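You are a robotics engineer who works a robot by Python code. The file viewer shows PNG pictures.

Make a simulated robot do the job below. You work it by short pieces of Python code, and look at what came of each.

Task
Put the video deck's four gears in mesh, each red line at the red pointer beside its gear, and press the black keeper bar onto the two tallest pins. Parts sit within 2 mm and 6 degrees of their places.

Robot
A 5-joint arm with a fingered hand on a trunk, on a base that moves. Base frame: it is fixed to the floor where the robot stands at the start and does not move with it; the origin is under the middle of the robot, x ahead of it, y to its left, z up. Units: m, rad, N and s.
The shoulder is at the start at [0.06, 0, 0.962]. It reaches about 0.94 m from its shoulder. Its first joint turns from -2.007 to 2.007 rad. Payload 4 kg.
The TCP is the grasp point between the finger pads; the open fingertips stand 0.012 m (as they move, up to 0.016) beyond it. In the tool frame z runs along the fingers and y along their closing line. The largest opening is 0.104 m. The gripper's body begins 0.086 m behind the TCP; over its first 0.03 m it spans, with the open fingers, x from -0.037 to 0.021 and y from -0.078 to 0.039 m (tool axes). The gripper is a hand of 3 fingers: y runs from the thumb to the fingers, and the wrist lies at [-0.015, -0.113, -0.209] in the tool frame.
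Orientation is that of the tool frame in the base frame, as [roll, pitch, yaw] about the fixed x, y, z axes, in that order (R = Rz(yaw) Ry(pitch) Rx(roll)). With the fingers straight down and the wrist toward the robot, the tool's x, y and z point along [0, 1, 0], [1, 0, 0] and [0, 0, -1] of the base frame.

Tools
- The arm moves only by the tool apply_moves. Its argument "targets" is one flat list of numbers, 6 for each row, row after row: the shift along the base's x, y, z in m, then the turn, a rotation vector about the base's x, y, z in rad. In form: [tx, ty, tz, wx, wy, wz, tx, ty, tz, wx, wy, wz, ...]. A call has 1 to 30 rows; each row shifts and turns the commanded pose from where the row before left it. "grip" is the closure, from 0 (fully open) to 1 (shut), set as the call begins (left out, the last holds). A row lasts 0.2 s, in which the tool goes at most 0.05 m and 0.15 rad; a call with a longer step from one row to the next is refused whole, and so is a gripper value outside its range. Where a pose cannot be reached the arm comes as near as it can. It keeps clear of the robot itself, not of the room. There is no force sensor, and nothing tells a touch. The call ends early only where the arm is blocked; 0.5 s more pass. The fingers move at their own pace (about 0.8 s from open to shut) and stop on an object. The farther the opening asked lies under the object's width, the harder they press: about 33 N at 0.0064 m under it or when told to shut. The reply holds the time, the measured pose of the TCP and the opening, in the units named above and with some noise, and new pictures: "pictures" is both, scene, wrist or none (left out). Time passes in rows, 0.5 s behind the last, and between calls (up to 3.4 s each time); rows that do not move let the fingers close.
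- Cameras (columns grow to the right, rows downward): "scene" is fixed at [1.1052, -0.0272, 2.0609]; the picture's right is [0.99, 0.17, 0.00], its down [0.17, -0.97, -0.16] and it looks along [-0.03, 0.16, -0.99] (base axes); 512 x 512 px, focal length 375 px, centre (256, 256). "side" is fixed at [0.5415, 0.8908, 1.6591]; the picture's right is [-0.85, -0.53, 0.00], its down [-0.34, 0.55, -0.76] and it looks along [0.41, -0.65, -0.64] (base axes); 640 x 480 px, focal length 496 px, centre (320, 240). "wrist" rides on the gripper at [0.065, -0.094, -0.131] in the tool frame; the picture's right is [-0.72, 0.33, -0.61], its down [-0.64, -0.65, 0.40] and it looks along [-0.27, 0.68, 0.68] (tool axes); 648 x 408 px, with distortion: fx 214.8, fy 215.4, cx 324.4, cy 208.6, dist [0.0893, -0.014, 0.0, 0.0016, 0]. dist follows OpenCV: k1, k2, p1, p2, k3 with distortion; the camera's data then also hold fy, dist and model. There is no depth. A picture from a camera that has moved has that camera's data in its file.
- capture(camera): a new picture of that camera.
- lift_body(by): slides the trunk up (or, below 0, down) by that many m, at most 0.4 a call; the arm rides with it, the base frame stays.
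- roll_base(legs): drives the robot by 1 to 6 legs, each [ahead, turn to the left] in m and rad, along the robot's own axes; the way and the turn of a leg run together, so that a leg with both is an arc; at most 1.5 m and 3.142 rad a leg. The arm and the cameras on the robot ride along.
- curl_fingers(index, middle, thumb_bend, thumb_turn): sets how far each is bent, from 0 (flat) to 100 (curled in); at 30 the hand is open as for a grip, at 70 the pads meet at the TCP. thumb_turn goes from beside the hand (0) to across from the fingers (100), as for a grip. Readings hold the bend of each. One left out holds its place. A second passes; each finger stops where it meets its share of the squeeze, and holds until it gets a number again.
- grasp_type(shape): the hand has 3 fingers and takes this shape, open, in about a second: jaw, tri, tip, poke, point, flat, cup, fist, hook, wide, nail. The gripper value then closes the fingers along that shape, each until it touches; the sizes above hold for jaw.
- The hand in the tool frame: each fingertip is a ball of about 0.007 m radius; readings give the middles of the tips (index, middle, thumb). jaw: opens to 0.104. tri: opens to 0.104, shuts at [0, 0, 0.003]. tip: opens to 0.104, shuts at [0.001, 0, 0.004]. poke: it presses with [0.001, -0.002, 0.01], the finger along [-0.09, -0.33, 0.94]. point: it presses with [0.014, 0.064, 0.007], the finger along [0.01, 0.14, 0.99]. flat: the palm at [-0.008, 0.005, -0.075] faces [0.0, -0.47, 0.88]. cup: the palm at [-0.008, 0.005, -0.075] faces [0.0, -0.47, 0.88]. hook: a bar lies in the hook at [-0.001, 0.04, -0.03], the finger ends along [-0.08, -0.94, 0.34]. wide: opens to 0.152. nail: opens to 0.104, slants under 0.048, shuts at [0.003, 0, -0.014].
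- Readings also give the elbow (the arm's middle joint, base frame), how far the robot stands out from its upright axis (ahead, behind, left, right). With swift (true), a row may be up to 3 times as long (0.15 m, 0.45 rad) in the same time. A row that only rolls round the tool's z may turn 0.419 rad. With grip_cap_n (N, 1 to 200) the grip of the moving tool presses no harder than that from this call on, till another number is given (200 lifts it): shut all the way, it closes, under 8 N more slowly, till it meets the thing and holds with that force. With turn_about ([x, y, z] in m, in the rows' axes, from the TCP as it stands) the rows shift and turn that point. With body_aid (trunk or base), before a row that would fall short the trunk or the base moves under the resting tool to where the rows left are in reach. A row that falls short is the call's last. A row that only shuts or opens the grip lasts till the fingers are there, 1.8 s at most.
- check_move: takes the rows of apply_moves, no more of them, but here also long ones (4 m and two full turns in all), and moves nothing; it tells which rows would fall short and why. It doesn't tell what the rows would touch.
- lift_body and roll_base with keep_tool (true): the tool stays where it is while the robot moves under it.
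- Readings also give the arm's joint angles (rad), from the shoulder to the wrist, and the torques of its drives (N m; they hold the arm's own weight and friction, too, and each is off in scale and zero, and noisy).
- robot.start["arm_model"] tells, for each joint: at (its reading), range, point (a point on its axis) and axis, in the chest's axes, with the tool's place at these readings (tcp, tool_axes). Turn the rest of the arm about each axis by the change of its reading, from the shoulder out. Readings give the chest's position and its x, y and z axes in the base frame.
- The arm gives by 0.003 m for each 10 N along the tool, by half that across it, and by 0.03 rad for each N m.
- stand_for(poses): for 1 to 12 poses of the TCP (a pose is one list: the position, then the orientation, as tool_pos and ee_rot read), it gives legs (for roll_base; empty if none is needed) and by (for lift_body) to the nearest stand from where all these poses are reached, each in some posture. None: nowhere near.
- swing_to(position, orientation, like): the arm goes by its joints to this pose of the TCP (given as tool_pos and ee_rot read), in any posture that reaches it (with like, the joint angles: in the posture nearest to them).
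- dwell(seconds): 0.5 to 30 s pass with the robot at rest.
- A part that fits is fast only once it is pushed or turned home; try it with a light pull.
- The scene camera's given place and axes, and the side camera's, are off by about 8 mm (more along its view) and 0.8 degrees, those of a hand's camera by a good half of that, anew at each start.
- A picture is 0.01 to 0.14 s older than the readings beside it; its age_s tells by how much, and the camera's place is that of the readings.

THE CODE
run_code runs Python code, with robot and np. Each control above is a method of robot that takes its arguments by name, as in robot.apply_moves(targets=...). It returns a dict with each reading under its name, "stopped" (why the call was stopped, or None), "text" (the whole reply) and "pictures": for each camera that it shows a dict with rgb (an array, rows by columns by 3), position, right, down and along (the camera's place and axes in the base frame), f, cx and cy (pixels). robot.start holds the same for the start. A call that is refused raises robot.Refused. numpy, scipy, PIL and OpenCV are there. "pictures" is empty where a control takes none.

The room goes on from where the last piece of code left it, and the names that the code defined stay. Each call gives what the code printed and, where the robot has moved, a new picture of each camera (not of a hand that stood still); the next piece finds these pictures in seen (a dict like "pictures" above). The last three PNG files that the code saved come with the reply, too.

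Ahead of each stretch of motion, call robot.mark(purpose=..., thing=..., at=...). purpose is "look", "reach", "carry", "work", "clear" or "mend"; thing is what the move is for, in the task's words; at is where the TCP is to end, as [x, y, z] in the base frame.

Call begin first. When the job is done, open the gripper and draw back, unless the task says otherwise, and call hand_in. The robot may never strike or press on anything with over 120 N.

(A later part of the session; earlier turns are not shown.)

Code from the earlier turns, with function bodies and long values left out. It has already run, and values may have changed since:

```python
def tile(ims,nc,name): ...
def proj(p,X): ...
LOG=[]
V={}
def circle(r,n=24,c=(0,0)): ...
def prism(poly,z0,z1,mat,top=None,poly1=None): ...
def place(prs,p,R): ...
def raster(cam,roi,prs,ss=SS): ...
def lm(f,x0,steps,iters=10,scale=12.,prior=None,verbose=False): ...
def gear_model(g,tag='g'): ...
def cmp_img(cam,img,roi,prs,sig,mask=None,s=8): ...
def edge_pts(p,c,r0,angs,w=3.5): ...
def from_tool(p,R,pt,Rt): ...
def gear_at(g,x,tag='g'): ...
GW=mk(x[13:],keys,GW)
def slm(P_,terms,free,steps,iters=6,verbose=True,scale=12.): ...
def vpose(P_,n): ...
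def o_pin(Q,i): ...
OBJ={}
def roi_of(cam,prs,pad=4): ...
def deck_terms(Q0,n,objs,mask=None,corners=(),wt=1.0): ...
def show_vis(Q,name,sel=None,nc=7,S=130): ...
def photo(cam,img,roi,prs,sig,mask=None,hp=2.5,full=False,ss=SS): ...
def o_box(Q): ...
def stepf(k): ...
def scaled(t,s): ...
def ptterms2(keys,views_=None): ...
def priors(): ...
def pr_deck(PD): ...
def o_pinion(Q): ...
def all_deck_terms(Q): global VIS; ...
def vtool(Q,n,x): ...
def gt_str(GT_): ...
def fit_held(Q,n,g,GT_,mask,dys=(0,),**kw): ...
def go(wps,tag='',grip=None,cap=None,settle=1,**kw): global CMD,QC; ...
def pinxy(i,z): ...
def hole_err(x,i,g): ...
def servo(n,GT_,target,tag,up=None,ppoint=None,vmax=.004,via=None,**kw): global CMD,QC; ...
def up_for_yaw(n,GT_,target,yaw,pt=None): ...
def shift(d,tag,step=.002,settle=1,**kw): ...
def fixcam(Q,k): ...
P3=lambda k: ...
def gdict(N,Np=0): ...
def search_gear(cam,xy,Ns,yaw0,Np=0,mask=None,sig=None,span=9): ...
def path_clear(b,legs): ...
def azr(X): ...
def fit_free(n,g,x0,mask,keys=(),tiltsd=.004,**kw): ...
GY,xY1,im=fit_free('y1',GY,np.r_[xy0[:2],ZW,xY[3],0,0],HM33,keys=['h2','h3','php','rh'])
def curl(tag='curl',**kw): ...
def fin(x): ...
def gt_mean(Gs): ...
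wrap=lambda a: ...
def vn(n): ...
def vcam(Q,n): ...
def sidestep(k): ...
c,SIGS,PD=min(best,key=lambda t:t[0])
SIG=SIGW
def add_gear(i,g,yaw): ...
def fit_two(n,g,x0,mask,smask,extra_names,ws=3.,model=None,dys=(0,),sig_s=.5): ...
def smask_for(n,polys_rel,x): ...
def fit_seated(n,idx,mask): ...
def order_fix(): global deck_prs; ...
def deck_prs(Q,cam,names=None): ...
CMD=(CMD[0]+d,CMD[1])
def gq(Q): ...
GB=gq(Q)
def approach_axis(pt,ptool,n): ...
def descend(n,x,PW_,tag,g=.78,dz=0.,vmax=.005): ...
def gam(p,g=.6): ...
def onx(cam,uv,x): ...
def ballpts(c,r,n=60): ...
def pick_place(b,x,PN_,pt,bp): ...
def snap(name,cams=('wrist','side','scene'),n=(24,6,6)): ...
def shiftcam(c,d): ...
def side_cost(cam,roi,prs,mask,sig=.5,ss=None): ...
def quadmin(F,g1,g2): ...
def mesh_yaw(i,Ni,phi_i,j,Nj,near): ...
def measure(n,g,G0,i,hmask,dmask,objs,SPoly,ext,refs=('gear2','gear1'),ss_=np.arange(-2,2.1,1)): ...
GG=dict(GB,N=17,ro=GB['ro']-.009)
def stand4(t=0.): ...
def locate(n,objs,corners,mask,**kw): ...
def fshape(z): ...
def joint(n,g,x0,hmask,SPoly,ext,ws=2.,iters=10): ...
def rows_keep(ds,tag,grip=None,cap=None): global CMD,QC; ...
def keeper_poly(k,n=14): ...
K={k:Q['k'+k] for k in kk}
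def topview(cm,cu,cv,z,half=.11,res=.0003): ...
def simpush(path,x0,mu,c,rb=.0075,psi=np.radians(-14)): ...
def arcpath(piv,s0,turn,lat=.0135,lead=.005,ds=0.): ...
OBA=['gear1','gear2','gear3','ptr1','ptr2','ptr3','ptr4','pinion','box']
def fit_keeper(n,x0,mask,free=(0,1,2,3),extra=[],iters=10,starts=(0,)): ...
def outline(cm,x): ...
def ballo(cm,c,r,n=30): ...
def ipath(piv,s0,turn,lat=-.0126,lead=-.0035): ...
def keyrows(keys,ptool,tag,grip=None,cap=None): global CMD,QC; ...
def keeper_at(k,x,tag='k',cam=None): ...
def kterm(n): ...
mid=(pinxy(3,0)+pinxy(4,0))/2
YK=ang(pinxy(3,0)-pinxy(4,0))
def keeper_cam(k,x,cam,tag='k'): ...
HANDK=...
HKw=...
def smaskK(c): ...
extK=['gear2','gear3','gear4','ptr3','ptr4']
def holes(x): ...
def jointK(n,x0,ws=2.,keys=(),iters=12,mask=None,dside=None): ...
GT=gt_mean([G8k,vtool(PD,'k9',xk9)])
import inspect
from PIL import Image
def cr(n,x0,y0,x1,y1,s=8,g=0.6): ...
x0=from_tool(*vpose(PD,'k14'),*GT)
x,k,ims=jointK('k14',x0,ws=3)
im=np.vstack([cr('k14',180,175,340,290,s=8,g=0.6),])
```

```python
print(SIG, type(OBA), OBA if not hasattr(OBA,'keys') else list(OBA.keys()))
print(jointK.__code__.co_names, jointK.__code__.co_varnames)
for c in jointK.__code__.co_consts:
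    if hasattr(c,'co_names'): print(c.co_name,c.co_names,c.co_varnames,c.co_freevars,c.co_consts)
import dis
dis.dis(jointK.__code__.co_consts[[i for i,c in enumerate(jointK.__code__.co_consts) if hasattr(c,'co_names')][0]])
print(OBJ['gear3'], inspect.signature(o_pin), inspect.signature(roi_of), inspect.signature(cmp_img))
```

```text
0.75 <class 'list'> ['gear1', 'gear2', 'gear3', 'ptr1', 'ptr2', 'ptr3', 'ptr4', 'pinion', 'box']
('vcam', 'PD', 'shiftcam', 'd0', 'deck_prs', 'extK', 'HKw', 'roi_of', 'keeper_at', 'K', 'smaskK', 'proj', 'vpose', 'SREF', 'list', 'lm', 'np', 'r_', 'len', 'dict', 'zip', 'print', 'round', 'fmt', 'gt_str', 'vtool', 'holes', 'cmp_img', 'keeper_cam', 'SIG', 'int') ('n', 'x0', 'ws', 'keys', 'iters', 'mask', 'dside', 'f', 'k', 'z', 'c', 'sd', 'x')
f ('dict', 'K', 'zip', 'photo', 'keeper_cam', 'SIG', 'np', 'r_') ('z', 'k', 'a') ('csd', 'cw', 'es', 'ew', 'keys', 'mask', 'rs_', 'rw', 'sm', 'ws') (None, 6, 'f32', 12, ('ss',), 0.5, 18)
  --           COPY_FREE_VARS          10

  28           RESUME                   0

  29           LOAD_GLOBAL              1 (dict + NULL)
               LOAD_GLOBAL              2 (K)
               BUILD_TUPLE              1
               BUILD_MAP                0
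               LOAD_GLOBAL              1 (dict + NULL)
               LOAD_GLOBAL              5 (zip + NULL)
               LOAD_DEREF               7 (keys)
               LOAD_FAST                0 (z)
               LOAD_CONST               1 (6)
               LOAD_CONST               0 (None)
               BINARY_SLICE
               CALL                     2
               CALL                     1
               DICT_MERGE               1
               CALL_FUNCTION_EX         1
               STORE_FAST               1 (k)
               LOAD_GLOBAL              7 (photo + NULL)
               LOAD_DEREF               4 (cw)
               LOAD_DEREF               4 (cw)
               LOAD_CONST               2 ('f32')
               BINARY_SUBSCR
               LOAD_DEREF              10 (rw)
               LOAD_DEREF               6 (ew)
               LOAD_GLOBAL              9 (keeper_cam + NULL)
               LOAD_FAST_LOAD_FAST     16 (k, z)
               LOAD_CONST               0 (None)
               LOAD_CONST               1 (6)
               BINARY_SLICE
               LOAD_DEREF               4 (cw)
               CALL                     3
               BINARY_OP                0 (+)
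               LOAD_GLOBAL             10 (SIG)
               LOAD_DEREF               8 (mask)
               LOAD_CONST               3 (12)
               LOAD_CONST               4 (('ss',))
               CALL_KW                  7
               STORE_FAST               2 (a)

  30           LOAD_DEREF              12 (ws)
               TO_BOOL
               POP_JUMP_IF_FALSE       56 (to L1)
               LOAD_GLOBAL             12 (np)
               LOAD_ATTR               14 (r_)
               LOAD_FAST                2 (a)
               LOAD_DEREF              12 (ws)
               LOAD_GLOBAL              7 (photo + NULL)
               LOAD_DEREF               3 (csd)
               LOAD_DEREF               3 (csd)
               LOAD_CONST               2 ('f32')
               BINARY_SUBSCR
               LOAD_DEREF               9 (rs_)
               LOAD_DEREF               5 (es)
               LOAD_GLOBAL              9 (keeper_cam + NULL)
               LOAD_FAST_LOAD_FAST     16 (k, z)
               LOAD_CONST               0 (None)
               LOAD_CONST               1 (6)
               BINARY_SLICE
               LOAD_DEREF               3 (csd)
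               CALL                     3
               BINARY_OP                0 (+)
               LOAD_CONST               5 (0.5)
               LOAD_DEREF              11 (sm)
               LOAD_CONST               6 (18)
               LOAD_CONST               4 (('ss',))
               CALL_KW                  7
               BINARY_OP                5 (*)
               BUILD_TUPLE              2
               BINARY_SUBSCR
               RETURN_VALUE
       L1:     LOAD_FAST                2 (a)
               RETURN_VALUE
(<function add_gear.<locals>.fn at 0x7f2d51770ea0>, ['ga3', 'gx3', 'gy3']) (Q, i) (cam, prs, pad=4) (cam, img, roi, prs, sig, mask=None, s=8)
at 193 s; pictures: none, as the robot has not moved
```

```python
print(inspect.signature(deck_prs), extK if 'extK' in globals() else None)
def bossfit(n, show=None):
    cam=vcam(PD,n)
    bg=deck_prs(PD,extK)
    p3=np.array([0.94435,0.12742]); 
    z0=PD['z0']; zt=z0+PD['ht3']
    c=proj(cam,[p3[0],p3[1],zt-0.003])[0]
    roi=roi_of(cam,[prism(circle(0.011,24,p3),zt-0.012,zt,'a')],pad=2)
    def model(z):
        k=dict(K,t=z[3],Rb=z[4])
        x=np.r_[mid[0]+z[0],mid[1]+z[1],z[2],YK if YK<7 else np.radians(YK),0,0]
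        prs=keeper_cam(k,x,cam)
        pc=p3+z[:2]+z[5:7]
        prs=prs+[prism(circle(0.00255,20,p3+z[:2]),z[2]-1e-5,z[2],'ring','ring'),
                 prism(circle(z[7],20,pc),zt-1e-5,zt,'tipx','tipx')]
        return bg+prs
    f=lambda z: photo(cam,cam['f32'],roi,model(z),SIG,HKw,ss=12)
    return cam,roi,model,f
cam,roi,model,f=bossfit('k14')
print(roi, YK, mid)
z_=np.array([0,0,0.8340,0.006,0.008,0,0,0.0016])
print(np.sum(f(z_)**2))
```

```text
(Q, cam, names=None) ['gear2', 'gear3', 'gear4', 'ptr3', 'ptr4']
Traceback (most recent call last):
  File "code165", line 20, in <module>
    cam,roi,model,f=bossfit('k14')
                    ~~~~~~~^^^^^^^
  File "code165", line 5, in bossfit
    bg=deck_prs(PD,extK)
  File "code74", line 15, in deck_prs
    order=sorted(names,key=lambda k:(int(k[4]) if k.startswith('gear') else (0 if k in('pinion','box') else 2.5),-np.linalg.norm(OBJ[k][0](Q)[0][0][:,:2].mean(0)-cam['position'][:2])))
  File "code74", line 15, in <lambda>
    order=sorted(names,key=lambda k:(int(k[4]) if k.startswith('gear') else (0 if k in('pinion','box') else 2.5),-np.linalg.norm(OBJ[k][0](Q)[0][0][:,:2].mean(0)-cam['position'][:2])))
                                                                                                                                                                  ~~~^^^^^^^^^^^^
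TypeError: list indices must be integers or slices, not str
at 193 s; pictures: none, as the robot has not moved
```

```python
def bossfit(n):
    cam=vcam(PD,n)
    bg=deck_prs(PD,cam,extK)
    p3=np.array([0.94435,0.12742]); 
    z0=PD['z0']; zt=z0+PD['ht3']
    roi=roi_of(cam,[prism(circle(0.011,24,p3),zt-0.014,zt,'a')],pad=2)
    def model(z):
        k=dict(K,t=z[3],Rb=z[4])
        x=np.r_[mid[0]+z[0],mid[1]+z[1],z[2],YK if YK<7 else np.radians(YK),0,0]
        prs=keeper_cam(k,x,cam)
        pc=p3+z[:2]+z[5:7]
        prs=prs+[prism(circle(0.00255,20,p3+z[:2]),z[2]-1e-5,z[2],'ring','ring'),
                 prism(circle(z[7],20,pc),zt-1e-5,zt,'tipx','tipx')]
        return bg+prs
    f=lambda z: photo(cam,cam['f32'],roi,model(z),SIG,HKw,ss=12)
    return cam,roi,model,f
ims=[]
for n in ['k12','k13','k14']:
    cam,roi,model,f=bossfit(n)
    z_=np.array([0,0,0.8340 if n!='k12' else 0.837,0.006,0.008,0,0,0.0016])
    out=lm(f,z_,np.array([2e-4,2e-4,2e-4,2e-4,1e-4,2e-4,2e-4,1e-4]),iters=15,prior=lambda z: np.r_[z[5:7]/0.00015*12])
    zz=out[0] if isinstance(out,tuple) else out
    print(n,np.round(zz*1000,2),'top below tip',round((PD['z0']+PD['ht3']-zz[2])*1000,2),'bottom above collar',round((zz[2]-zz[3]-PD['z0']-PD['hc3'])*1000,2), np.sum(f(zz)**2))
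    ims+=list(cmp_img(cam,cam['f32'],roi,model(zz),SIG,HKw,s=12))
tile(ims,3,'bossfit1.png')
```

```text
k12 [  0.03   0.15 836.55   5.     8.14  -0.09   0.02   1.69] top below tip -1.28 bottom above collar 17.81 32532.231938828343
k13 [ -0.55   0.14 835.12   5.11   7.94  -0.06  -0.02   1.59] top below tip 0.14 bottom above collar 16.27 44557.932488387494
k14 [ -0.67   0.14 835.52   5.49   7.98  -0.07   0.08   2.1 ] top below tip -0.25 bottom above collar 16.29 39421.75985521225
at 193 s; pictures: bossfit1.png
```

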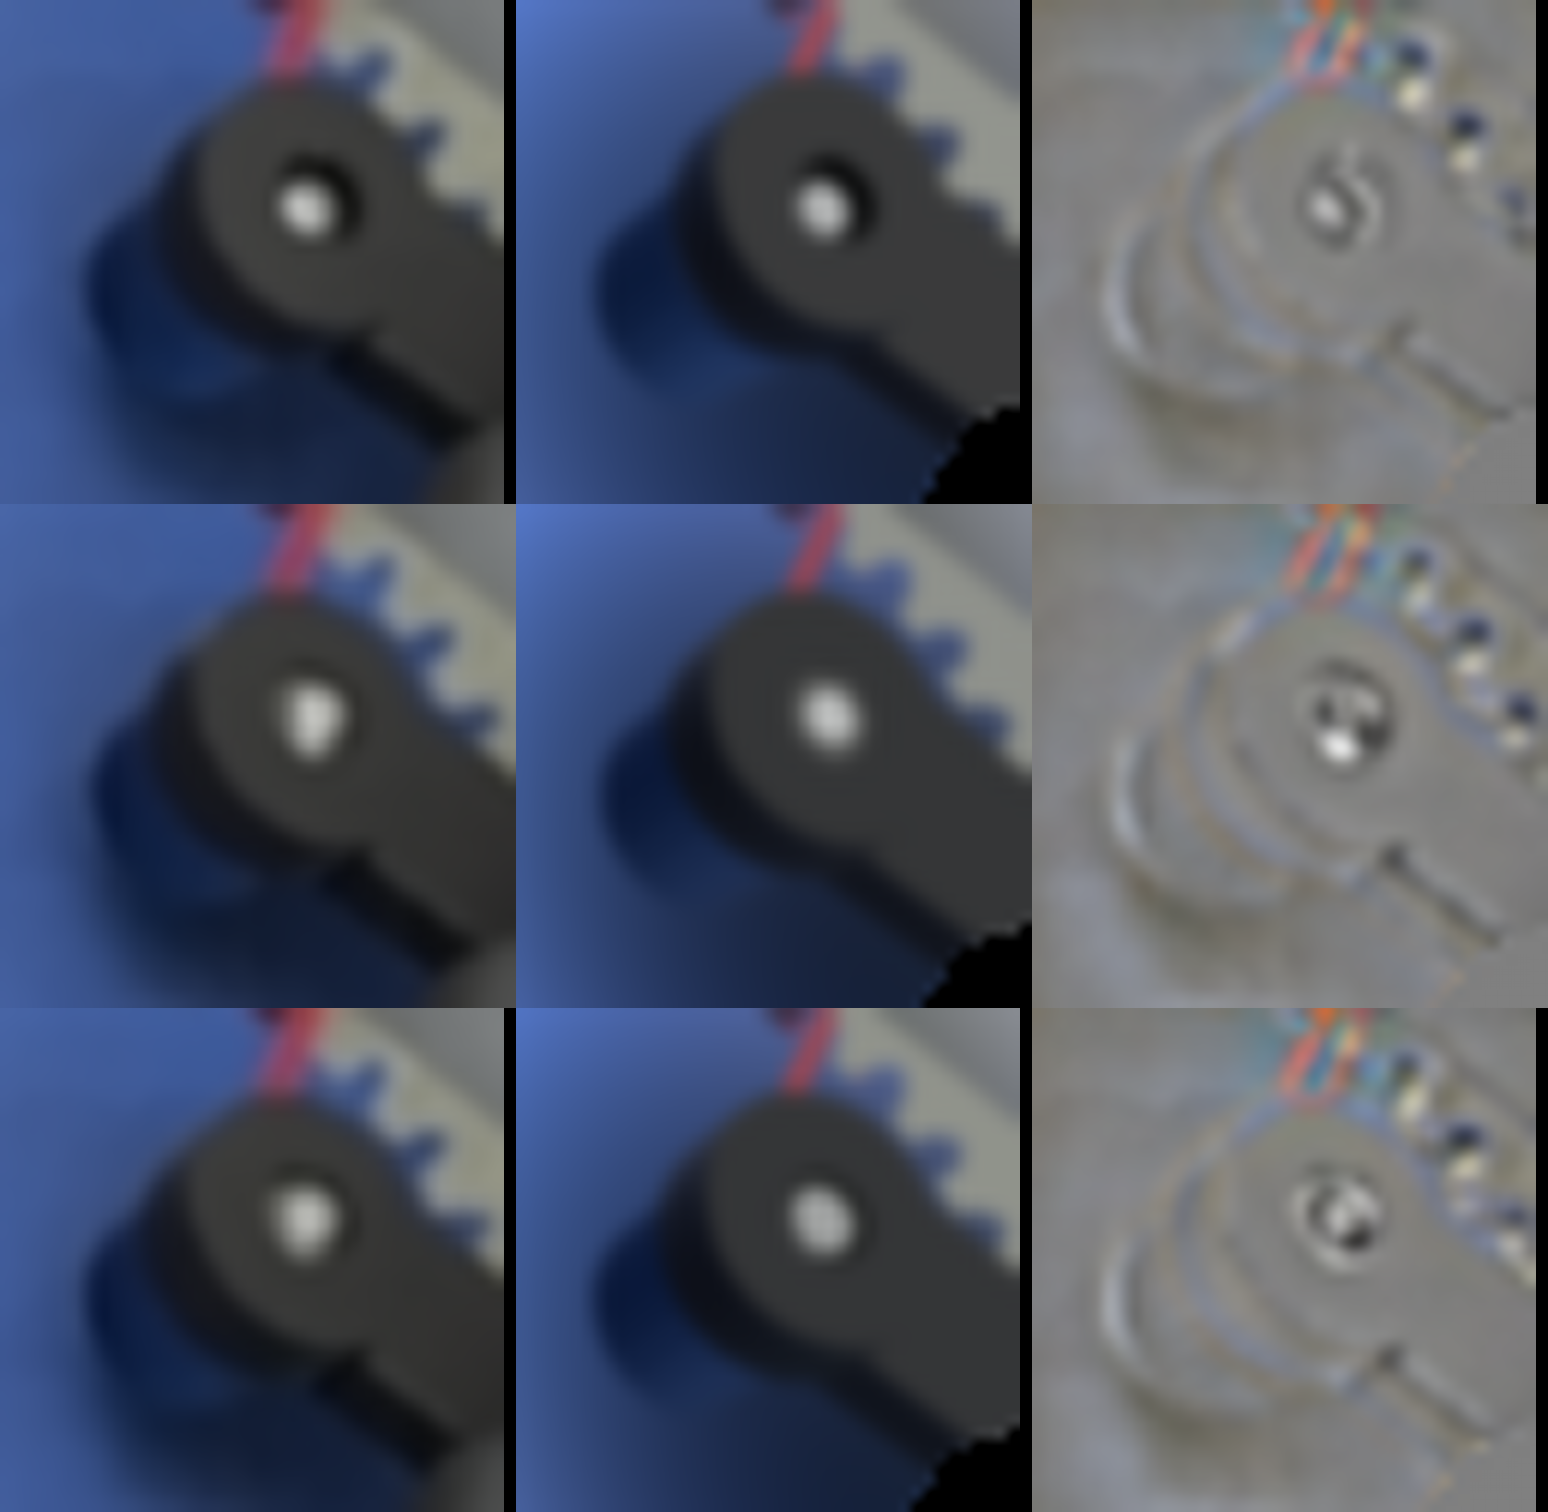

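```python
robot.mark(purpose='work',thing='black keeper bar',at=[0.9515,0.1035,0.8165])
r=rows_keep([np.array([-0.00008*i,-0.00032*i,-0.0013*i]) for i in range(1,6)],'keeper press 2',grip=1.0,cap=33)
snap('k15')
locate('k15',OBA,(),HANDK)
print(V['k15']['read']['tool_pos'],V['k15']['read']['joint torques'],np.round(vpose(PD,'k15')[0],5),V['k15']['cmd'][0])
im=np.hstack([cr('k14',270,195,365,285),cr('k15',270,195,365,285)])
Image.fromarray(im).save('k14_k15.png')
def bf(n,ztop=0.834,fn=None):
    cam,roi,model,f=bossfit(n)
    z_=np.array([0,0,ztop,0.0055,0.008,0,0,0.0016])
    out=lm(f,z_,np.array([2e-4,2e-4,2e-4,2e-4,1e-4,2e-4,2e-4,1e-4]),iters=15,prior=lambda z: np.r_[z[5:7]/0.00015*12])
    zz=out[0] if isinstance(out,tuple) else out
    print(n,np.round(zz*1000,2),'top below tip',round((PD['z0']+PD['ht3']-zz[2])*1000,2),'bottom above collar',round((zz[2]-zz[3]-PD['z0']-PD['hc3'])*1000,2), np.sum(f(zz)**2))
    return list(cmp_img(cam,cam['f32'],roi,model(zz),SIG,HKw,s=12))
tile(bf('k15'),3,'bossfit2.png')
```

```text
t 194.3 pos [0.9546, 0.1027, 0.8174] T [ 0.1116 -0.0546  0.8174] rot [3.113, -0.018, 1.705] w 0.009 stopped None
  q [ 1.609  0.099  2.45  -0.084  0.028] tau [-1.29  0.65  0.95  1.99 -0.06] base [0.5522, -0.0344, 1.762] chest [0.5527, -0.0369, 0.9627]
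  by joints [ 3.9  3.3 10.4] [[0.0037, 0.0092, -0.0163], [-0.0076, -0.0018, -0.0582], [0.0041, -0.0133, -0.0156]] ["joints allow a turn about the tool's z of: [0.0, 0.0]"]
k15 cam corr [-1.89 -1.35  0.64  1.83  1.47  2.51] 4824201
[0.9546, 0.1027, 0.8174] [-1.29, 0.65, 0.25, 0.95, -0.11, 1.99, -0.06] [0.9526 0.1017 0.818 ] [0.9507 0.0997 0.8069]
k15 [ -0.53   0.27 835.42   5.3    7.86  -0.16   0.07   1.95] top below tip -0.15 bottom above collar 16.37 42322.61240519198
at 194 s; pictures: scene, wrist, side, k14_k15.png, bossfit2.png
```

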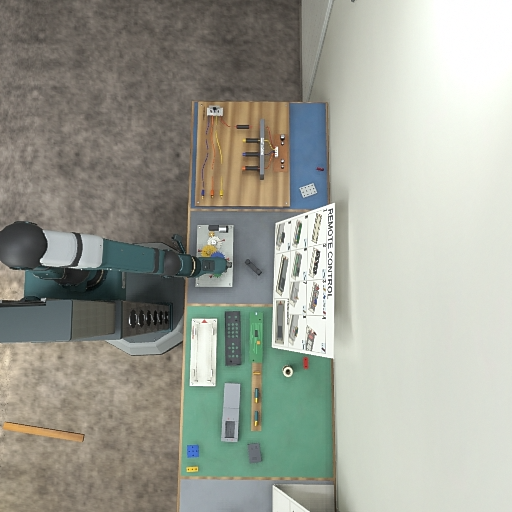

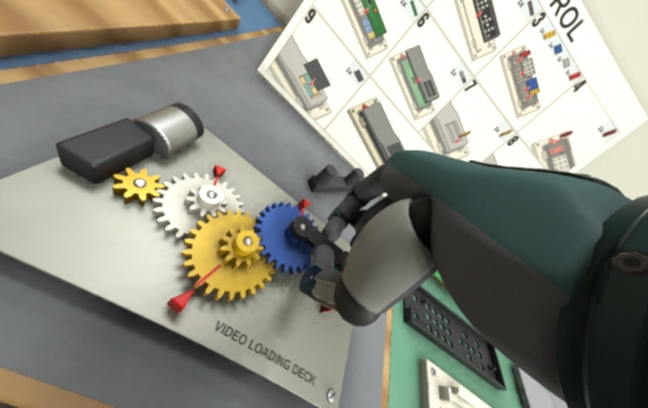

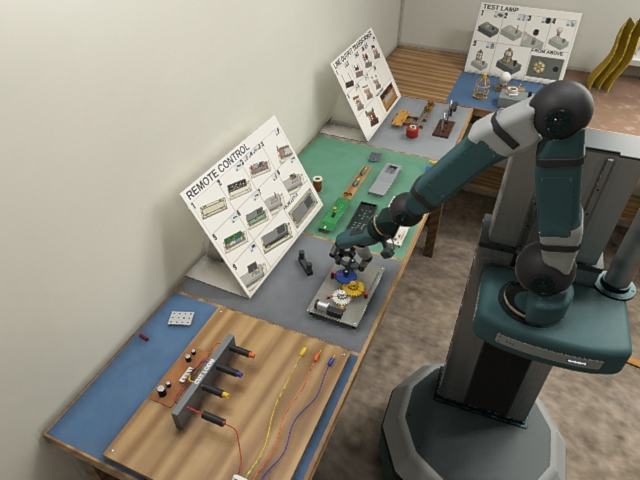

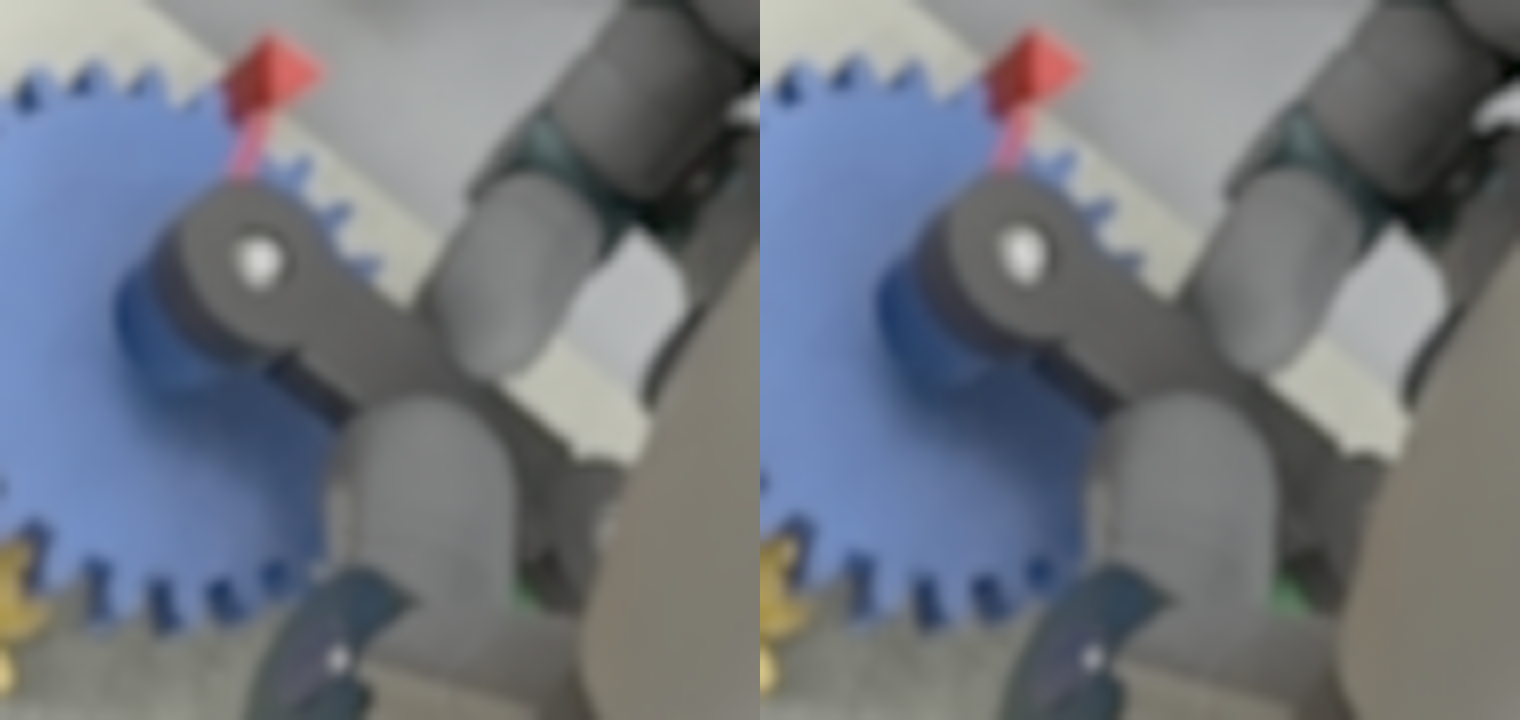

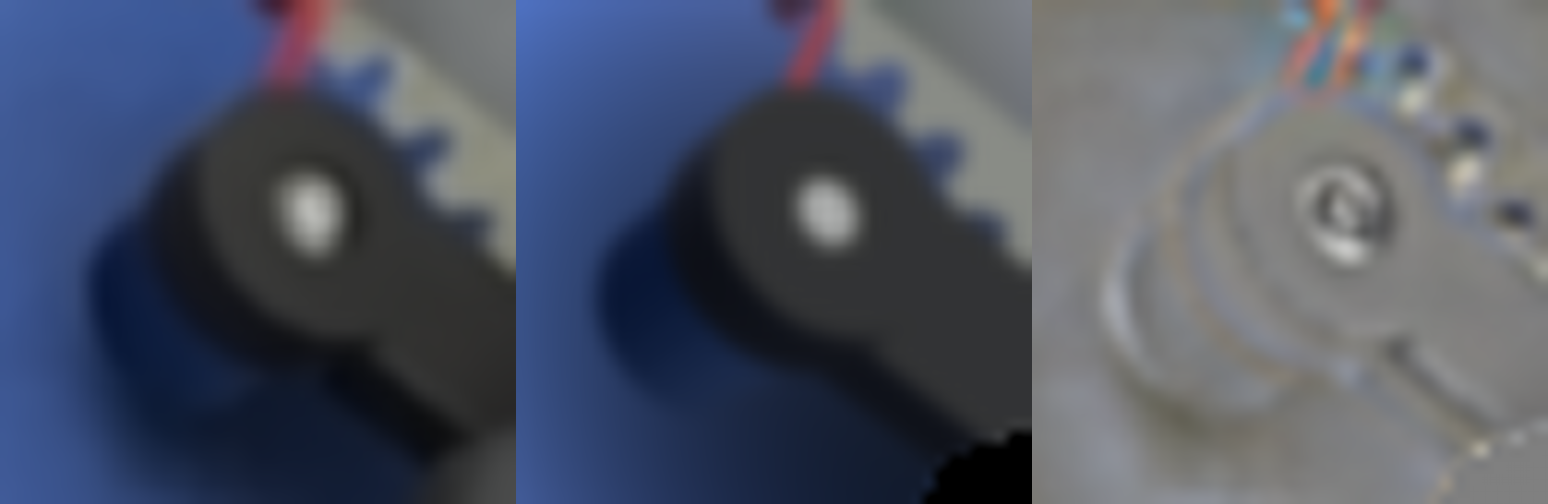

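```python
robot.mark(purpose='work',thing='black keeper bar',at=[0.9515,0.1035,0.8200])
d=np.array([0.9511,0.1013,0.8183])-CMD[0]
print(d)
r=rows_keep([d*0.3,d*0.6,d*0.85,d,d+np.array([0,0,0.001]),d+np.array([0,0,0.002])],'keeper pull')
snap('k16')
locate('k16',OBA,(),HANDK)
print(V['k16']['read']['tool_pos'],V['k16']['read']['joint torques'],np.round(vpose(PD,'k16')[0],5),V['k16']['cmd'][0])
im=np.hstack([cr('k15',270,195,365,285),cr('k16',270,195,365,285)])
Image.fromarray(im).save('k15_k16.png')
tile(bf('k16'),3,'bossfit3.png')
```

```text
[0.0004 0.0016 0.0114]
t 195.7 pos [0.9523, 0.1035, 0.82] T [ 0.1094 -0.0534  0.82  ] rot [3.121, -0.017, 1.706] w 0.006 stopped None
  q [ 1.609  0.087  2.447 -0.059  0.026] tau [  0.38 -11.1   -7.58  -0.87   0.05] base [0.5522, -0.0344, 1.762] chest [0.5548, -0.0374, 0.9618]
  by joints [1.4 1.3 0.1] [[0.0043, 0.0089, -0.0133], [-0.0076, -0.0018, -0.0582], [0.0037, -0.0124, -0.0155]] ["joints allow a turn about the tool's z of: [0.0, 0.0]"]
k16 cam corr [-0.89 -0.88 -0.03  0.41  0.08  0.34] 4735507
[0.9523, 0.1035, 0.82] [0.38, -11.1, 0.24, -7.58, -0.08, -0.87, 0.05] [0.9516 0.1017 0.8204] [0.9511 0.1013 0.8203]
k16 [ -0.36   0.09 835.22   5.27   7.9    0.01   0.05   1.66] top below tip 0.05 bottom above collar 16.2 37585.26407439919
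at 196 s; pictures: scene, wrist, side, k15_k16.png, bossfit3.png
```

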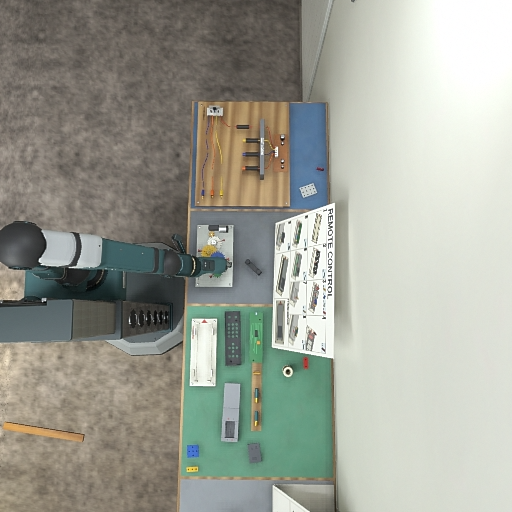

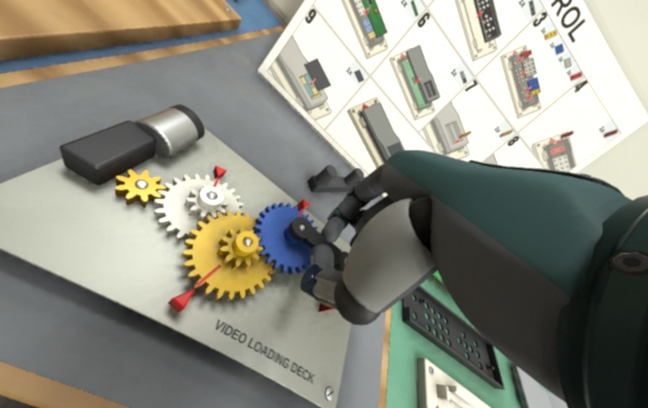

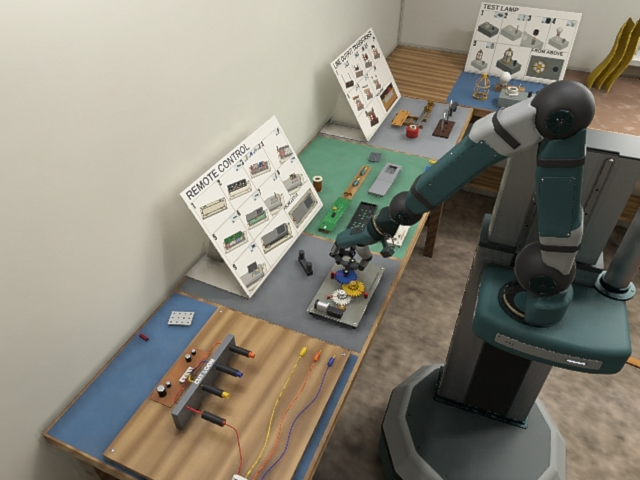

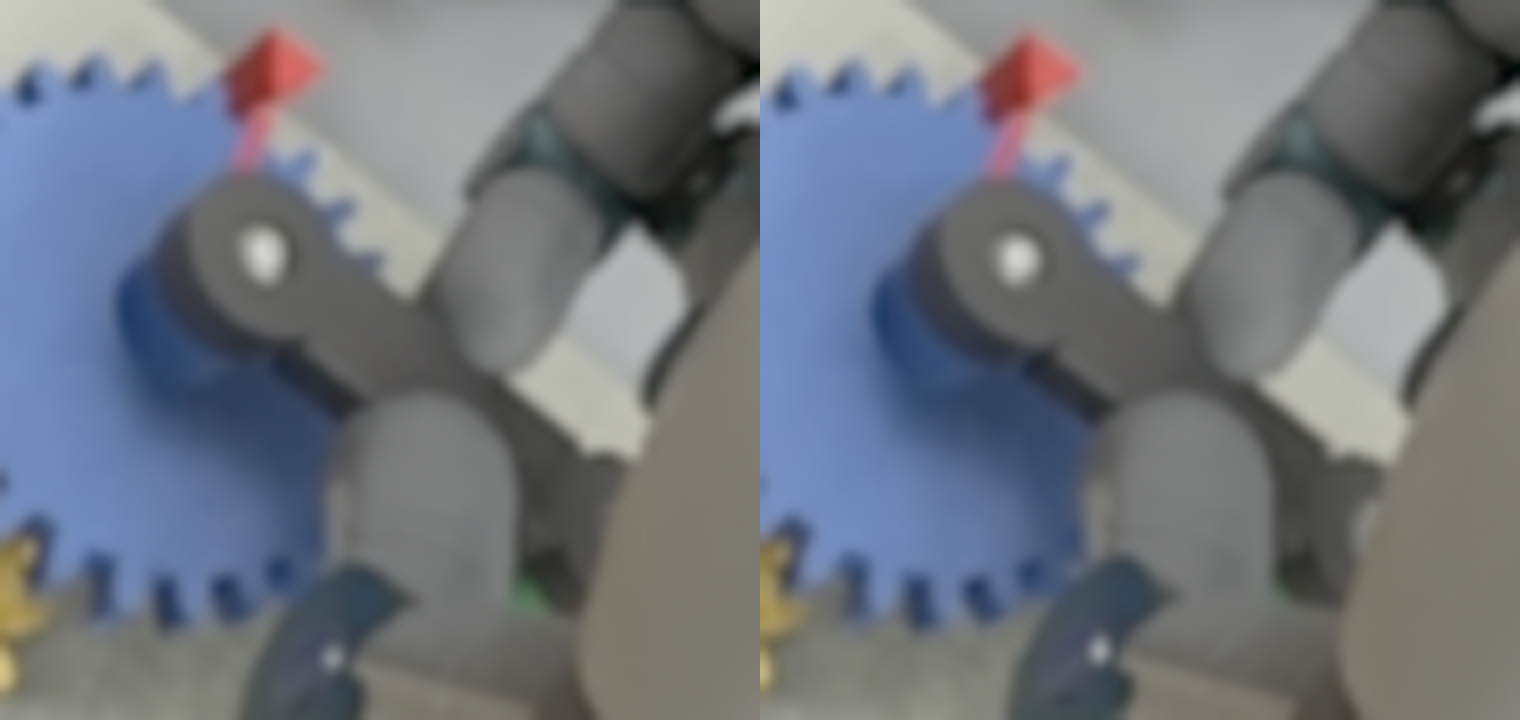

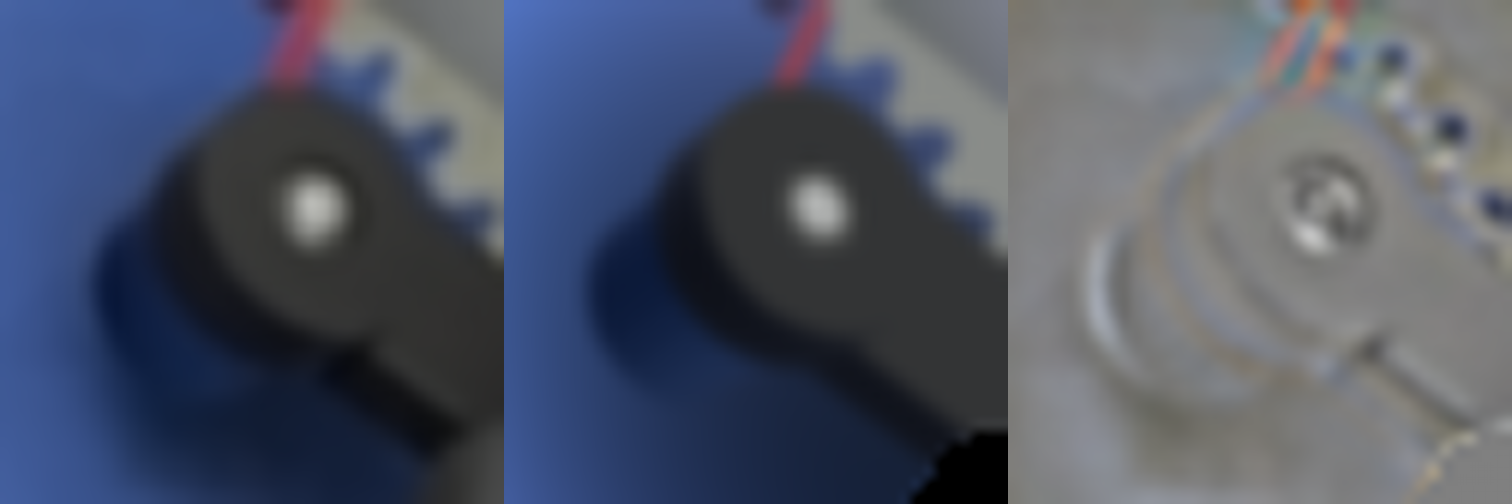

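```python
print(type(LOG),len(LOG)); e=LOG[-1]; print(type(e), (e.keys() if hasattr(e,'keys') else [type(a) for a in e]))
for e in LOG[-45:]:
    r_=e if isinstance(e,dict) and 'tool_pos' in e else (e['read'] if isinstance(e,dict) else [a for a in e if isinstance(a,dict)][0])
    tag=e.get('tag','') if isinstance(e,dict) else [a for a in e if isinstance(a,str)]
    q=r_['joint angles']; t=r_['joint torques']
    print(r_['t'],tag,r_['tool_pos'],[q[i] for i in (0,1,3,5,6)],[t[i] for i in (0,1,3,5,6)],r_['width'])
```

```text
<class 'list'> 98
<class 'tuple'> [<class 'str'>, <class 'dict'>]
130.9 ['n4'] [1.0844, -0.2372, 0.7838] [1.894, 0.407, 2.147, -0.143, -0.307] [-0.82, -12.69, -5.52, -0.49, 0.04] 0.0212
131.6 ['n5'] [1.0848, -0.2372, 0.784] [1.894, 0.407, 2.145, -0.143, -0.307] [-0.49, -12.64, -4.84, -0.08, 0.0] 0.0116
132.5 ['n6'] [1.0825, -0.2345, 0.7935] [1.892, 0.382, 2.15, -0.122, -0.305] [-0.79, -13.54, -6.72, -0.8, 0.02] 0.0095
133.5 ['dwell'] [1.0826, -0.2345, 0.7936] [1.892, 0.382, 2.15, -0.122, -0.305] [-0.86, -14.04, -6.54, -0.81, 0.01] 0.0094
136.3 ['n8'] [1.0969, -0.1233, 0.818] [1.695, 0.283, 2.192, -0.03, -0.098] [-0.99, -13.09, -6.65, -0.86, 0.06] 0.0094
138.5 ['drive'] [1.098, -0.2224, 0.8182] [1.695, 0.284, 2.192, -0.031, -0.098] [-0.79, -12.79, -6.85, -0.78, 0.0] 0.0094
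142.2 ['n9'] [0.9465, 0.1282, 0.8422] [0.932, 0.29, 2.091, 0.058, -0.106] [-0.6, -13.79, -7.08, -0.87, 0.03] 0.0078
143.1 ['n10'] [0.9501, 0.1262, 0.8356] [0.942, 0.298, 2.098, 0.049, -0.098] [-0.78, -13.04, -7.05, -0.88, 0.04] 0.0078
143.8 ['n11'] [0.949, 0.1271, 0.8327] [0.939, 0.309, 2.091, 0.054, -0.091] [-0.74, -13.35, -7.23, -0.71, 0.07] 0.0078
145.3 ['n12'] [0.9506, 0.1263, 0.8182] [0.939, 0.339, 2.096, 0.019, -0.091] [-0.84, -13.37, -6.77, -0.86, 0.06] 0.0078
146.6 ['n13'] [0.9486, 0.1281, 0.8111] [0.939, 0.356, 2.1, -0.002, -0.091] [-0.64, -12.69, -6.41, -0.62, -0.01] 0.0078
147.4 ['n14a'] [0.9484, 0.1282, 0.8112] [0.939, 0.354, 2.1, 0.0, -0.091] [-0.84, -13.2, -6.82, -0.56, 0.03] 0.0217
148.9 ['n14'] [0.9536, 0.1073, 0.8596] [0.976, 0.241, 2.077, 0.175, -0.009] [-0.53, -12.1, -7.58, -0.63, -0.02] 0.0217
153.5 ['g1'] [1.3415, -0.3359, 0.8094] [1.874, 0.935, 1.065, 0.496, -0.009] [-0.77, -23.1, -8.13, -0.79, 0.03] 0.0217
155.2 ['g2'] [1.352, -0.3399, 0.7782] [1.876, 1.016, 1.009, 0.471, -0.01] [-1.22, -22.76, -7.66, -0.65, 0.04] 0.0222
155.6 ['g3a'] [1.3519, -0.3392, 0.7768] [1.874, 1.016, 1.009, 0.469, -0.009] [-1.23, -20.76, -6.71, -0.45, 0.03] 0.022
156.4 ['g3'] [1.3519, -0.3388, 0.7767] [1.874, 1.016, 1.009, 0.468, -0.009] [-0.93, -20.69, -6.91, -0.19, 0.0] 0.0136
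157.9 ['g4'] [1.3396, -0.3381, 0.7932] [1.876, 0.948, 1.089, 0.459, -0.009] [-1.01, -22.57, -8.49, -0.64, 0.0] 0.0094
160.4 ['g5'] [1.0221, -0.2693, 0.8523] [1.798, 0.023, 2.391, 0.068, -0.058] [-1.14, -8.34, -7.19, -0.73, 0.06] 0.0076
162.8 ['drive'] [0.9546, 0.0841, 0.8516] [1.798, 0.024, 2.389, 0.072, -0.058] [-1.55, -8.34, -7.13, -0.71, 0.07] 0.0084
163.6 ['g6'] [0.9556, 0.0826, 0.8398] [1.796, 0.049, 2.421, -0.021, -0.122] [-0.61, -9.0, -6.91, -0.77, 0.02] 0.0084
164.7 ['g7'] [0.9553, 0.0817, 0.8327] [1.803, 0.068, 2.414, -0.009, -0.052] [-0.47, -8.77, -6.84, -0.64, -0.03] 0.0084
165.9 ['g8'] [0.9557, 0.0829, 0.8286] [1.801, 0.084, 2.412, -0.023, -0.052] [-0.44, -8.86, -6.39, -0.79, 0.01] 0.0085
167.1 ['g9'] [0.9567, 0.083, 0.8184] [1.801, 0.112, 2.421, -0.061, -0.052] [-0.72, -9.25, -6.24, -0.79, 0.0] 0.0088
168.6 ['g10'] [0.9558, 0.0821, 0.8117] [1.803, 0.133, 2.426, -0.086, -0.052] [-0.68, -8.24, -4.97, -0.34, -0.04] 0.0087
169.5 ['g11a'] [0.9561, 0.083, 0.8124] [1.803, 0.129, 2.426, -0.082, -0.052] [-0.76, -9.1, -6.26, -0.84, 0.03] 0.0266
170.8 ['g11'] [0.9775, 0.0707, 0.8509] [1.831, 0.087, 2.307, 0.103, -0.003] [-0.59, -9.9, -6.8, -0.81, 0.0] 0.0224
172.8 ['k1'] [1.0807, 0.05, 0.7904] [1.857, 0.442, 2.155, -0.326, -0.003] [-1.01, -14.76, -6.14, -1.01, 0.05] 0.0224
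175.6 ['k2'] [1.0967, 0.0158, 0.7791] [1.913, 0.504, 2.086, -0.318, -0.007] [-0.89, -15.72, -6.05, -0.99, 0.02] 0.0224
177.8 ['k3'] [1.0737, 0.0363, 0.7753] [1.883, 0.48, 2.018, -0.003, -0.003] [-1.19, -16.12, -6.2, -0.68, 0.05] 0.0224
179.1 ['k4'] [1.078, 0.0227, 0.7744] [1.904, 0.496, 1.998, 0.002, -0.005] [-0.58, -15.67, -6.05, -0.66, -0.01] 0.0225
179.8 ['k5a'] [1.0785, 0.0226, 0.7739] [1.904, 0.497, 1.997, -0.002, -0.005] [-1.08, -12.84, -5.28, -0.16, -0.01] 0.022
180.5 ['k5'] [1.0786, 0.0233, 0.7723] [1.904, 0.497, 1.997, -0.002, -0.005] [-0.87, -13.45, -4.8, 0.01, -0.05] 0.0105
181.4 ['k6'] [1.079, 0.0226, 0.7837] [1.904, 0.476, 1.991, 0.026, -0.007] [-0.9, -15.7, -6.61, -0.71, 0.03] 0.0067
183.0 ['k7'] [1.0413, 0.0522, 0.8309] [1.859, 0.278, 2.149, 0.031, 0.01] [-1.26, -12.22, -7.17, -0.68, 0.05] 0.007
184.8 ['k8'] [0.9538, 0.1026, 0.8355] [1.749, 0.056, 2.442, -0.059, -0.108] [-1.25, -8.39, -6.96, -0.68, 0.08] 0.0071
185.8 ['drive'] [0.9652, 0.0402, 0.8347] [1.749, 0.058, 2.44, -0.059, -0.106] [-0.18, -8.97, -6.45, -0.85, -0.02] 0.0071
187.5 ['k9'] [0.954, 0.1043, 0.8316] [1.607, 0.065, 2.428, -0.012, 0.031] [-1.31, -8.37, -6.2, -0.82, 0.08] 0.0071
188.2 ['k10'] [0.9516, 0.1045, 0.8275] [1.607, 0.066, 2.438, -0.026, 0.033] [-0.83, -8.61, -6.29, -0.82, 0.02] 0.0071
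189.4 ['keeper down 1'] [0.9511, 0.1046, 0.8258] [1.606, 0.07, 2.443, -0.035, 0.033] [-1.14, -7.75, -5.98, -0.53, 0.03] 0.0069
190.6 ['keeper down 2'] [0.9522, 0.1034, 0.8225] [1.607, 0.08, 2.442, -0.042, 0.031] [-0.37, -8.63, -6.13, -0.81, 0.01] 0.0074
191.7 ['keeper down 3'] [0.9512, 0.1036, 0.8187] [1.609, 0.091, 2.443, -0.054, 0.03] [-0.12, -7.15, -4.34, -0.07, -0.09] 0.0082
193.1 ['keeper press 1'] [0.9516, 0.1038, 0.8182] [1.607, 0.094, 2.447, -0.066, 0.03] [-2.16, -3.96, -3.09, 0.2, 0.16] 0.0075
194.3 ['keeper press 2'] [0.9546, 0.1027, 0.8174] [1.609, 0.099, 2.45, -0.084, 0.028] [-1.29, 0.65, 0.95, 1.99, -0.06] 0.009
195.7 ['keeper pull'] [0.9523, 0.1035, 0.82] [1.609, 0.087, 2.447, -0.059, 0.026] [0.38, -11.1, -7.58, -0.87, 0.05] 0.006
at 196 s; pictures: none, as the robot has not moved
```

```python
def hubfit(n,i,G):
    cam=vcam(PD,n)
    p=np.array(pinxy(PD,i))[:2]; z0=PD['z0']; zt=z0+PD[f'ht{i}']; zc=z0+PD[f'hc{i}']
    bg=deck_prs(PD,cam,['gear1','gear2','gear3'])
    roi=roi_of(cam,[prism(circle(0.0075,24,p),zt-0.004,zt,'a')],pad=2)
    def model(z):
        c=p+z[:2]
        return bg+[prism(circle(z[3],32,c),zc+0.0121,z[2],'hubs','hubt'),
                 prism(circle(0.00264,20,c),z[2]-1e-5,z[2],'ring','ring'),
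                 prism(circle(z[6],20,c+z[4:6]),zt-1e-5,zt,'tipx','tipx')]
    f=lambda z: photo(cam,cam['f32'],roi,model(z),SIG,None,ss=12)
    z_=np.array([0,0,zc+0.0205,0.00665,0,0,0.0016])
    out=lm(f,z_,np.array([2e-4,2e-4,2e-4,1e-4,2e-4,2e-4,1e-4]),iters=15,prior=lambda z: np.r_[z[4:6]/0.00015*12])
    zz=out[0] if isinstance(out,tuple) else out
    print(n,i,np.round(zz*1000,2),'top below tip',round((zt-zz[2])*1000,2),'top above collar',round((zz[2]-zc)*1000,2))
    return list(cmp_img(cam,cam['f32'],roi,model(zz),SIG,None,s=14))
ims=[]
for n in ['k14','k16']:
    for i,G in [(1,GW),(2,GY)]:
        ims+=hubfit(n,i,G)
tile(ims,6,'hubfit1.png')
```

```text
28501), 'w16_1': np.float64(0.0017168027001090214), 'w16_2': np.float64(0.00017650029524957366), 'w16_3': np.float64(0.00031519225197165264), 'w16_4': np.float64(0.0018682681406945471), 'w16_5': np.float64(0.0011978157367272925), 'w17_0': np.float64(-0.0015664320717548696), 'w17_1': np.float64(0.002690690258461062), 'w17_2': np.float64(0.0005848875579214509), 'w17_3': np.float64(0.0007679492046688154), 'w17_4': np.float64(0.00021602671638168807), 'w17_5': np.float64(0.001260454981012609), 'side_0': np.float64(-8.750133544623614e-05), 'side_1': np.float64(-0.00032620967082364337), 'side_2': np.float64(9.221454572081471e-05), 'side_3': np.float64(0.00029192052648306427), 'side_4': np.float64(-2.846455001443361e-05), 'side_5': np.float64(-8.69956266245842e-06), 'ga1': np.float64(0.4908736742031373), 'gx1': np.float64(0.9232115767085192), 'gy1': np.float64(0.1827621361146629), 'y11_0': np.float64(-0.0007783726296493927), 'y11_1': np.float64(0.001763372926421134), 'y11_2': np.float64(0.0015471893790999628), 'y11_3': np.float64(-0.00046428819509533863), 'y11_4': np.float64(0.0005682607362174494), 'y11_5': np.float64(0.0006904759254182407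), 'y12_0': np.float64(-0.0009781198912316481), 'y12_1': np.float64(0.0009024165960942588), 'y12_2': np.float64(0.0012723825136413823), 'y12_3': np.float64(-0.0011766695850176229), 'y12_4': np.float64(0.0018422119118199941), 'y12_5': np.float64(0.0008658988242033918), 'y13_0': np.float64(-0.0013307163331478906), 'y13_1': np.float64(0.0015364464799813978), 'y13_2': np.float64(0.0018633305213756441), 'y13_3': np.float64(-0.001533790326106493), 'y13_4': np.float64(0.0008898520058750097), 'y13_5': np.float64(0.0009623887278898866), 'ga2': np.float64(3.068724450057821), 'gx2': np.float64(0.9125950414932623), 'gy2': np.float64(0.14697333519535424), 'y14_0': np.float64(-0.0012104725759628852), 'y14_1': np.float64(0.0007140244982761662), 'y14_2': np.float64(0.0017689320752715095), 'y14_3': np.float64(-0.00019079083800481098), 'y14_4': np.float64(0.00010016441690593597), 'y14_5': np.float64(-2.8588460002770346e-05), 'n9_0': np.float64(-0.0013244955480659697), 'n9_1': np.float64(0.0013335845293452012), 'n9_2': np.float64(0.0008727321392792096), 'n9_3': np.float64(0.0009828223642653437), 'n9_4': np.float64(0.0017812801235934307), 'n9_5': np.float64(0.0038708854195880584), 'n10_0': np.float64(-0.0017623254254851208), 'n10_1': np.float64(0.0010130567189583564), 'n10_2': np.float64(0.0010773964798107983), 'n10_3': np.float64(0.002263126383308039), 'n10_4': np.float64(0.00010072778482825287), 'n10_5': np.float64(0.005965248204053884), 'n11_0': np.float64(-0.0009131026361152263), 'n11_1': np.float64(0.0011133181857143923), 'n11_2': np.float64(0.0016089287937588277), 'n11_3': np.float64(0.0030616259260396656), 'n11_4': np.float64(0.0002934626213299781), 'n11_5': np.float64(0.005943759370888664), 'n12_0': np.float64(-0.0007461281966767374), 'n12_1': np.float64(0.0008140544245788011), 'n12_2':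 np.float64(0.001014217492413641), 'n12_3': np.float64(0.002516357220594835), 'n12_4': np.float64(0.001203491526685325), 'n12_5': np.float64(0.0038444671135742315), 'n13_0': np.float64(-0.0013566019927873476), 'n13_1': np.float64(0.001161918104707721), 'n13_2': np.float64(0.0012264383375318298), 'n13_3': np.float64(0.0036897500379714176), 'n13_4': np.float64(0.0015151619577927526), 'n13_5': np.float64(0.0044718362563614675), 'ga3': np.float64(0.2145726777671884), 'gx3': np.float64(0.9443485708961418), 'gy3': np.float64(0.12741856267708568), 'n14_0': np.float64(-0.0017602536612525326), 'n14_1': np.float64(-5.19368399732387e-05), 'n14_2': np.float64(0.0007296627081686394), 'n14_3': np.float64(0.002724331641021442), 'n14_4': np.float64(0.0018250002008243455), 'n14_5': np.float64(0.0036255960456848422), 'g6_0': np.float64(-0.0008343852130635158), 'g6_1': np.float64(-0.0009742473112921657), 'g6_2': np.float64(0.0011055682070405532), 'g6_3': np.float64(0.00460411360197825), 'g6_4': np.float64(0.003116049342358307), 'g6_5': np.float64(-0.0006491092048455554), 'g7_0': np.float64(-0.002060556267671881), 'g7_1': np.float64(-0.0007584124836292926), 'g7_2': np.float64(1.902600822551843e-05), 'g7_3': np.float64(0.0019398892214300034), 'g7_4': np.float64(8.563309933819798e-06), 'g7_5': np.float64(0.002352586384371699), 'g8_0': np.float64(-0.0019701961039152852), 'g8_1': np.float64(-0.001003358203976036), 'g8_2': np.float64(0.0006633133759280403), 'g8_3': np.float64(0.0014889245474456194), 'g8_4': np.float64(0.0010918751741735566), 'g8_5': np.float64(0.0013650449945390923), 'g9_0': np.float64(-0.0016931061793421995), 'g9_1': np.float64(-0.000855043874842743), 'g9_2': np.float64(0.0005928007805496258), 'g9_3': np.float64(0.0023295900634154845), 'g9_4': np.float64(0.0007372241011453773),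 'g9_5': np.float64(0.001866368276151232), 'g10_0': np.float64(-0.0016564768129346669), 'g10_1': np.float64(-0.0010397424205229608), 'g10_2': np.float64(0.0004142338304151981), 'g10_3': np.float64(0.0008184313215709323), 'g10_4': np.float64(0.0002939599843474767), 'g10_5': np.float64(0.0017661084294505844), 'ga4': np.float64(-2.4681594550508104), 'gx4': np.float64(0.9505909511069576), 'gy4': np.float64(0.08482019861341829), 'g11_0': np.float64(-0.0021665785751367713), 'g11_1': np.float64(-0.0010470525241606013), 'g11_2': np.float64(-0.000399473003285494), 'g11_3': np.float64(0.0021732216736428792), 'g11_4': np.float64(0.0006606727496955271), 'g11_5': np.float64(0.00378411438664759), 'k1_0': 0.0, 'k1_1': 0.0, 'k1_2': 0.0, 'k1_3': 0.0, 'k1_4': 0.0, 'k1_5': 0.0, 'k7_0': -0.0018, 'k7_1': -0.0012, 'k7_2': 0.0004, 'k7_3': 0.0, 'k7_4': 0.0, 'k7_5': 0.0, 'k8_0': np.float64(-0.0012450583702918823), 'k8_1': np.float64(-0.0012141668833216973), 'k8_2': np.float64(0.00010167602132241506), 'k8_3': np.float64(0.0019074188520747856), 'k8_4': np.float64(0.001577394150833885), 'k8_5': np.float64(0.0006396107750641251), 'k9_0': np.float64(-0.00018771774502498426), 'k9_1': np.float64(-0.0014357697200880362), 'k9_2': np.float64(-6.92135154169544e-05), 'k9_3': np.float64(0.0025384301471840487), 'k9_4': np.float64(-0.0020361161650754613), 'k9_5': np.float64(0.0021552439839812856), 'k10_0': np.float64(-0.0009345322952599896), 'k10_1': np.float64(-0.0009617819007326087), 'k10_2': np.float64(-0.0001366007316181193), 'k10_3': np.float64(0.0009062579627395267), 'k10_4': np.float64(0.000669468977123061), 'k10_5': np.float64(0.002599780436939963), 'k11_0': np.float64(-0.0009487236561224054), 'k11_1': np.float64(-0.0012797020221790281), 'k11_2': np.float64(-0.0003473840465200108), 'k11_3': np.float64(0.0026107613223913806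), 'k11_4': np.float64(0.0012641678257397642), 'k11_5': np.float64(0.0019611099007050036), 'k12_0': np.float64(-0.000592142106810719), 'k12_1': np.float64(-0.0012301416720266183), 'k12_2': np.float64(0.0002026164706917614), 'k12_3': np.float64(-0.0001261951800941958), 'k12_4': np.float64(0.0013919471123452734), 'k12_5': np.float64(0.0007961205991227634), 'k13_0': np.float64(-0.0011780581184272089), 'k13_1': np.float64(-0.0009926350160968064), 'k13_2': np.float64(0.0004929558791606415), 'k13_3': np.float64(0.0018908943038614659), 'k13_4': np.float64(0.00010357745416160893), 'k13_5': np.float64(0.0015303788031051468), 'k14_0': np.float64(-0.0005593633474972648), 'k14_1': np.float64(-0.001662011541728851), 'k14_2': np.float64(0.000737231425752459), 'k14_3': np.float64(0.004075063751741032), 'k14_4': np.float64(-0.001177076767951773), 'k14_5': np.float64(0.0023862167992928325), 'k15_0': np.float64(-0.0018874502235933011), 'k15_1': np.float64(-0.0013451373797630415), 'k15_2': np.float64(0.0006435038124222669), 'k15_3': np.float64(0.0018315416473994837), 'k15_4': np.float64(0.0014729293477876552), 'k15_5': np.float64(0.0025099585473136532), 'k16_0': np.float64(-0.0008920794004626598), 'k16_1': np.float64(-0.0008819448345557723), 'k16_2': np.float64(-2.9150766329435016e-05), 'k16_3': np.float64(0.0004072066946267127), 'k16_4': np.float64(8.479252194534915e-05), 'k16_5': np.float64(0.0003429269172980641)}"
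at 196 s; pictures: none, as the robot has not moved
```

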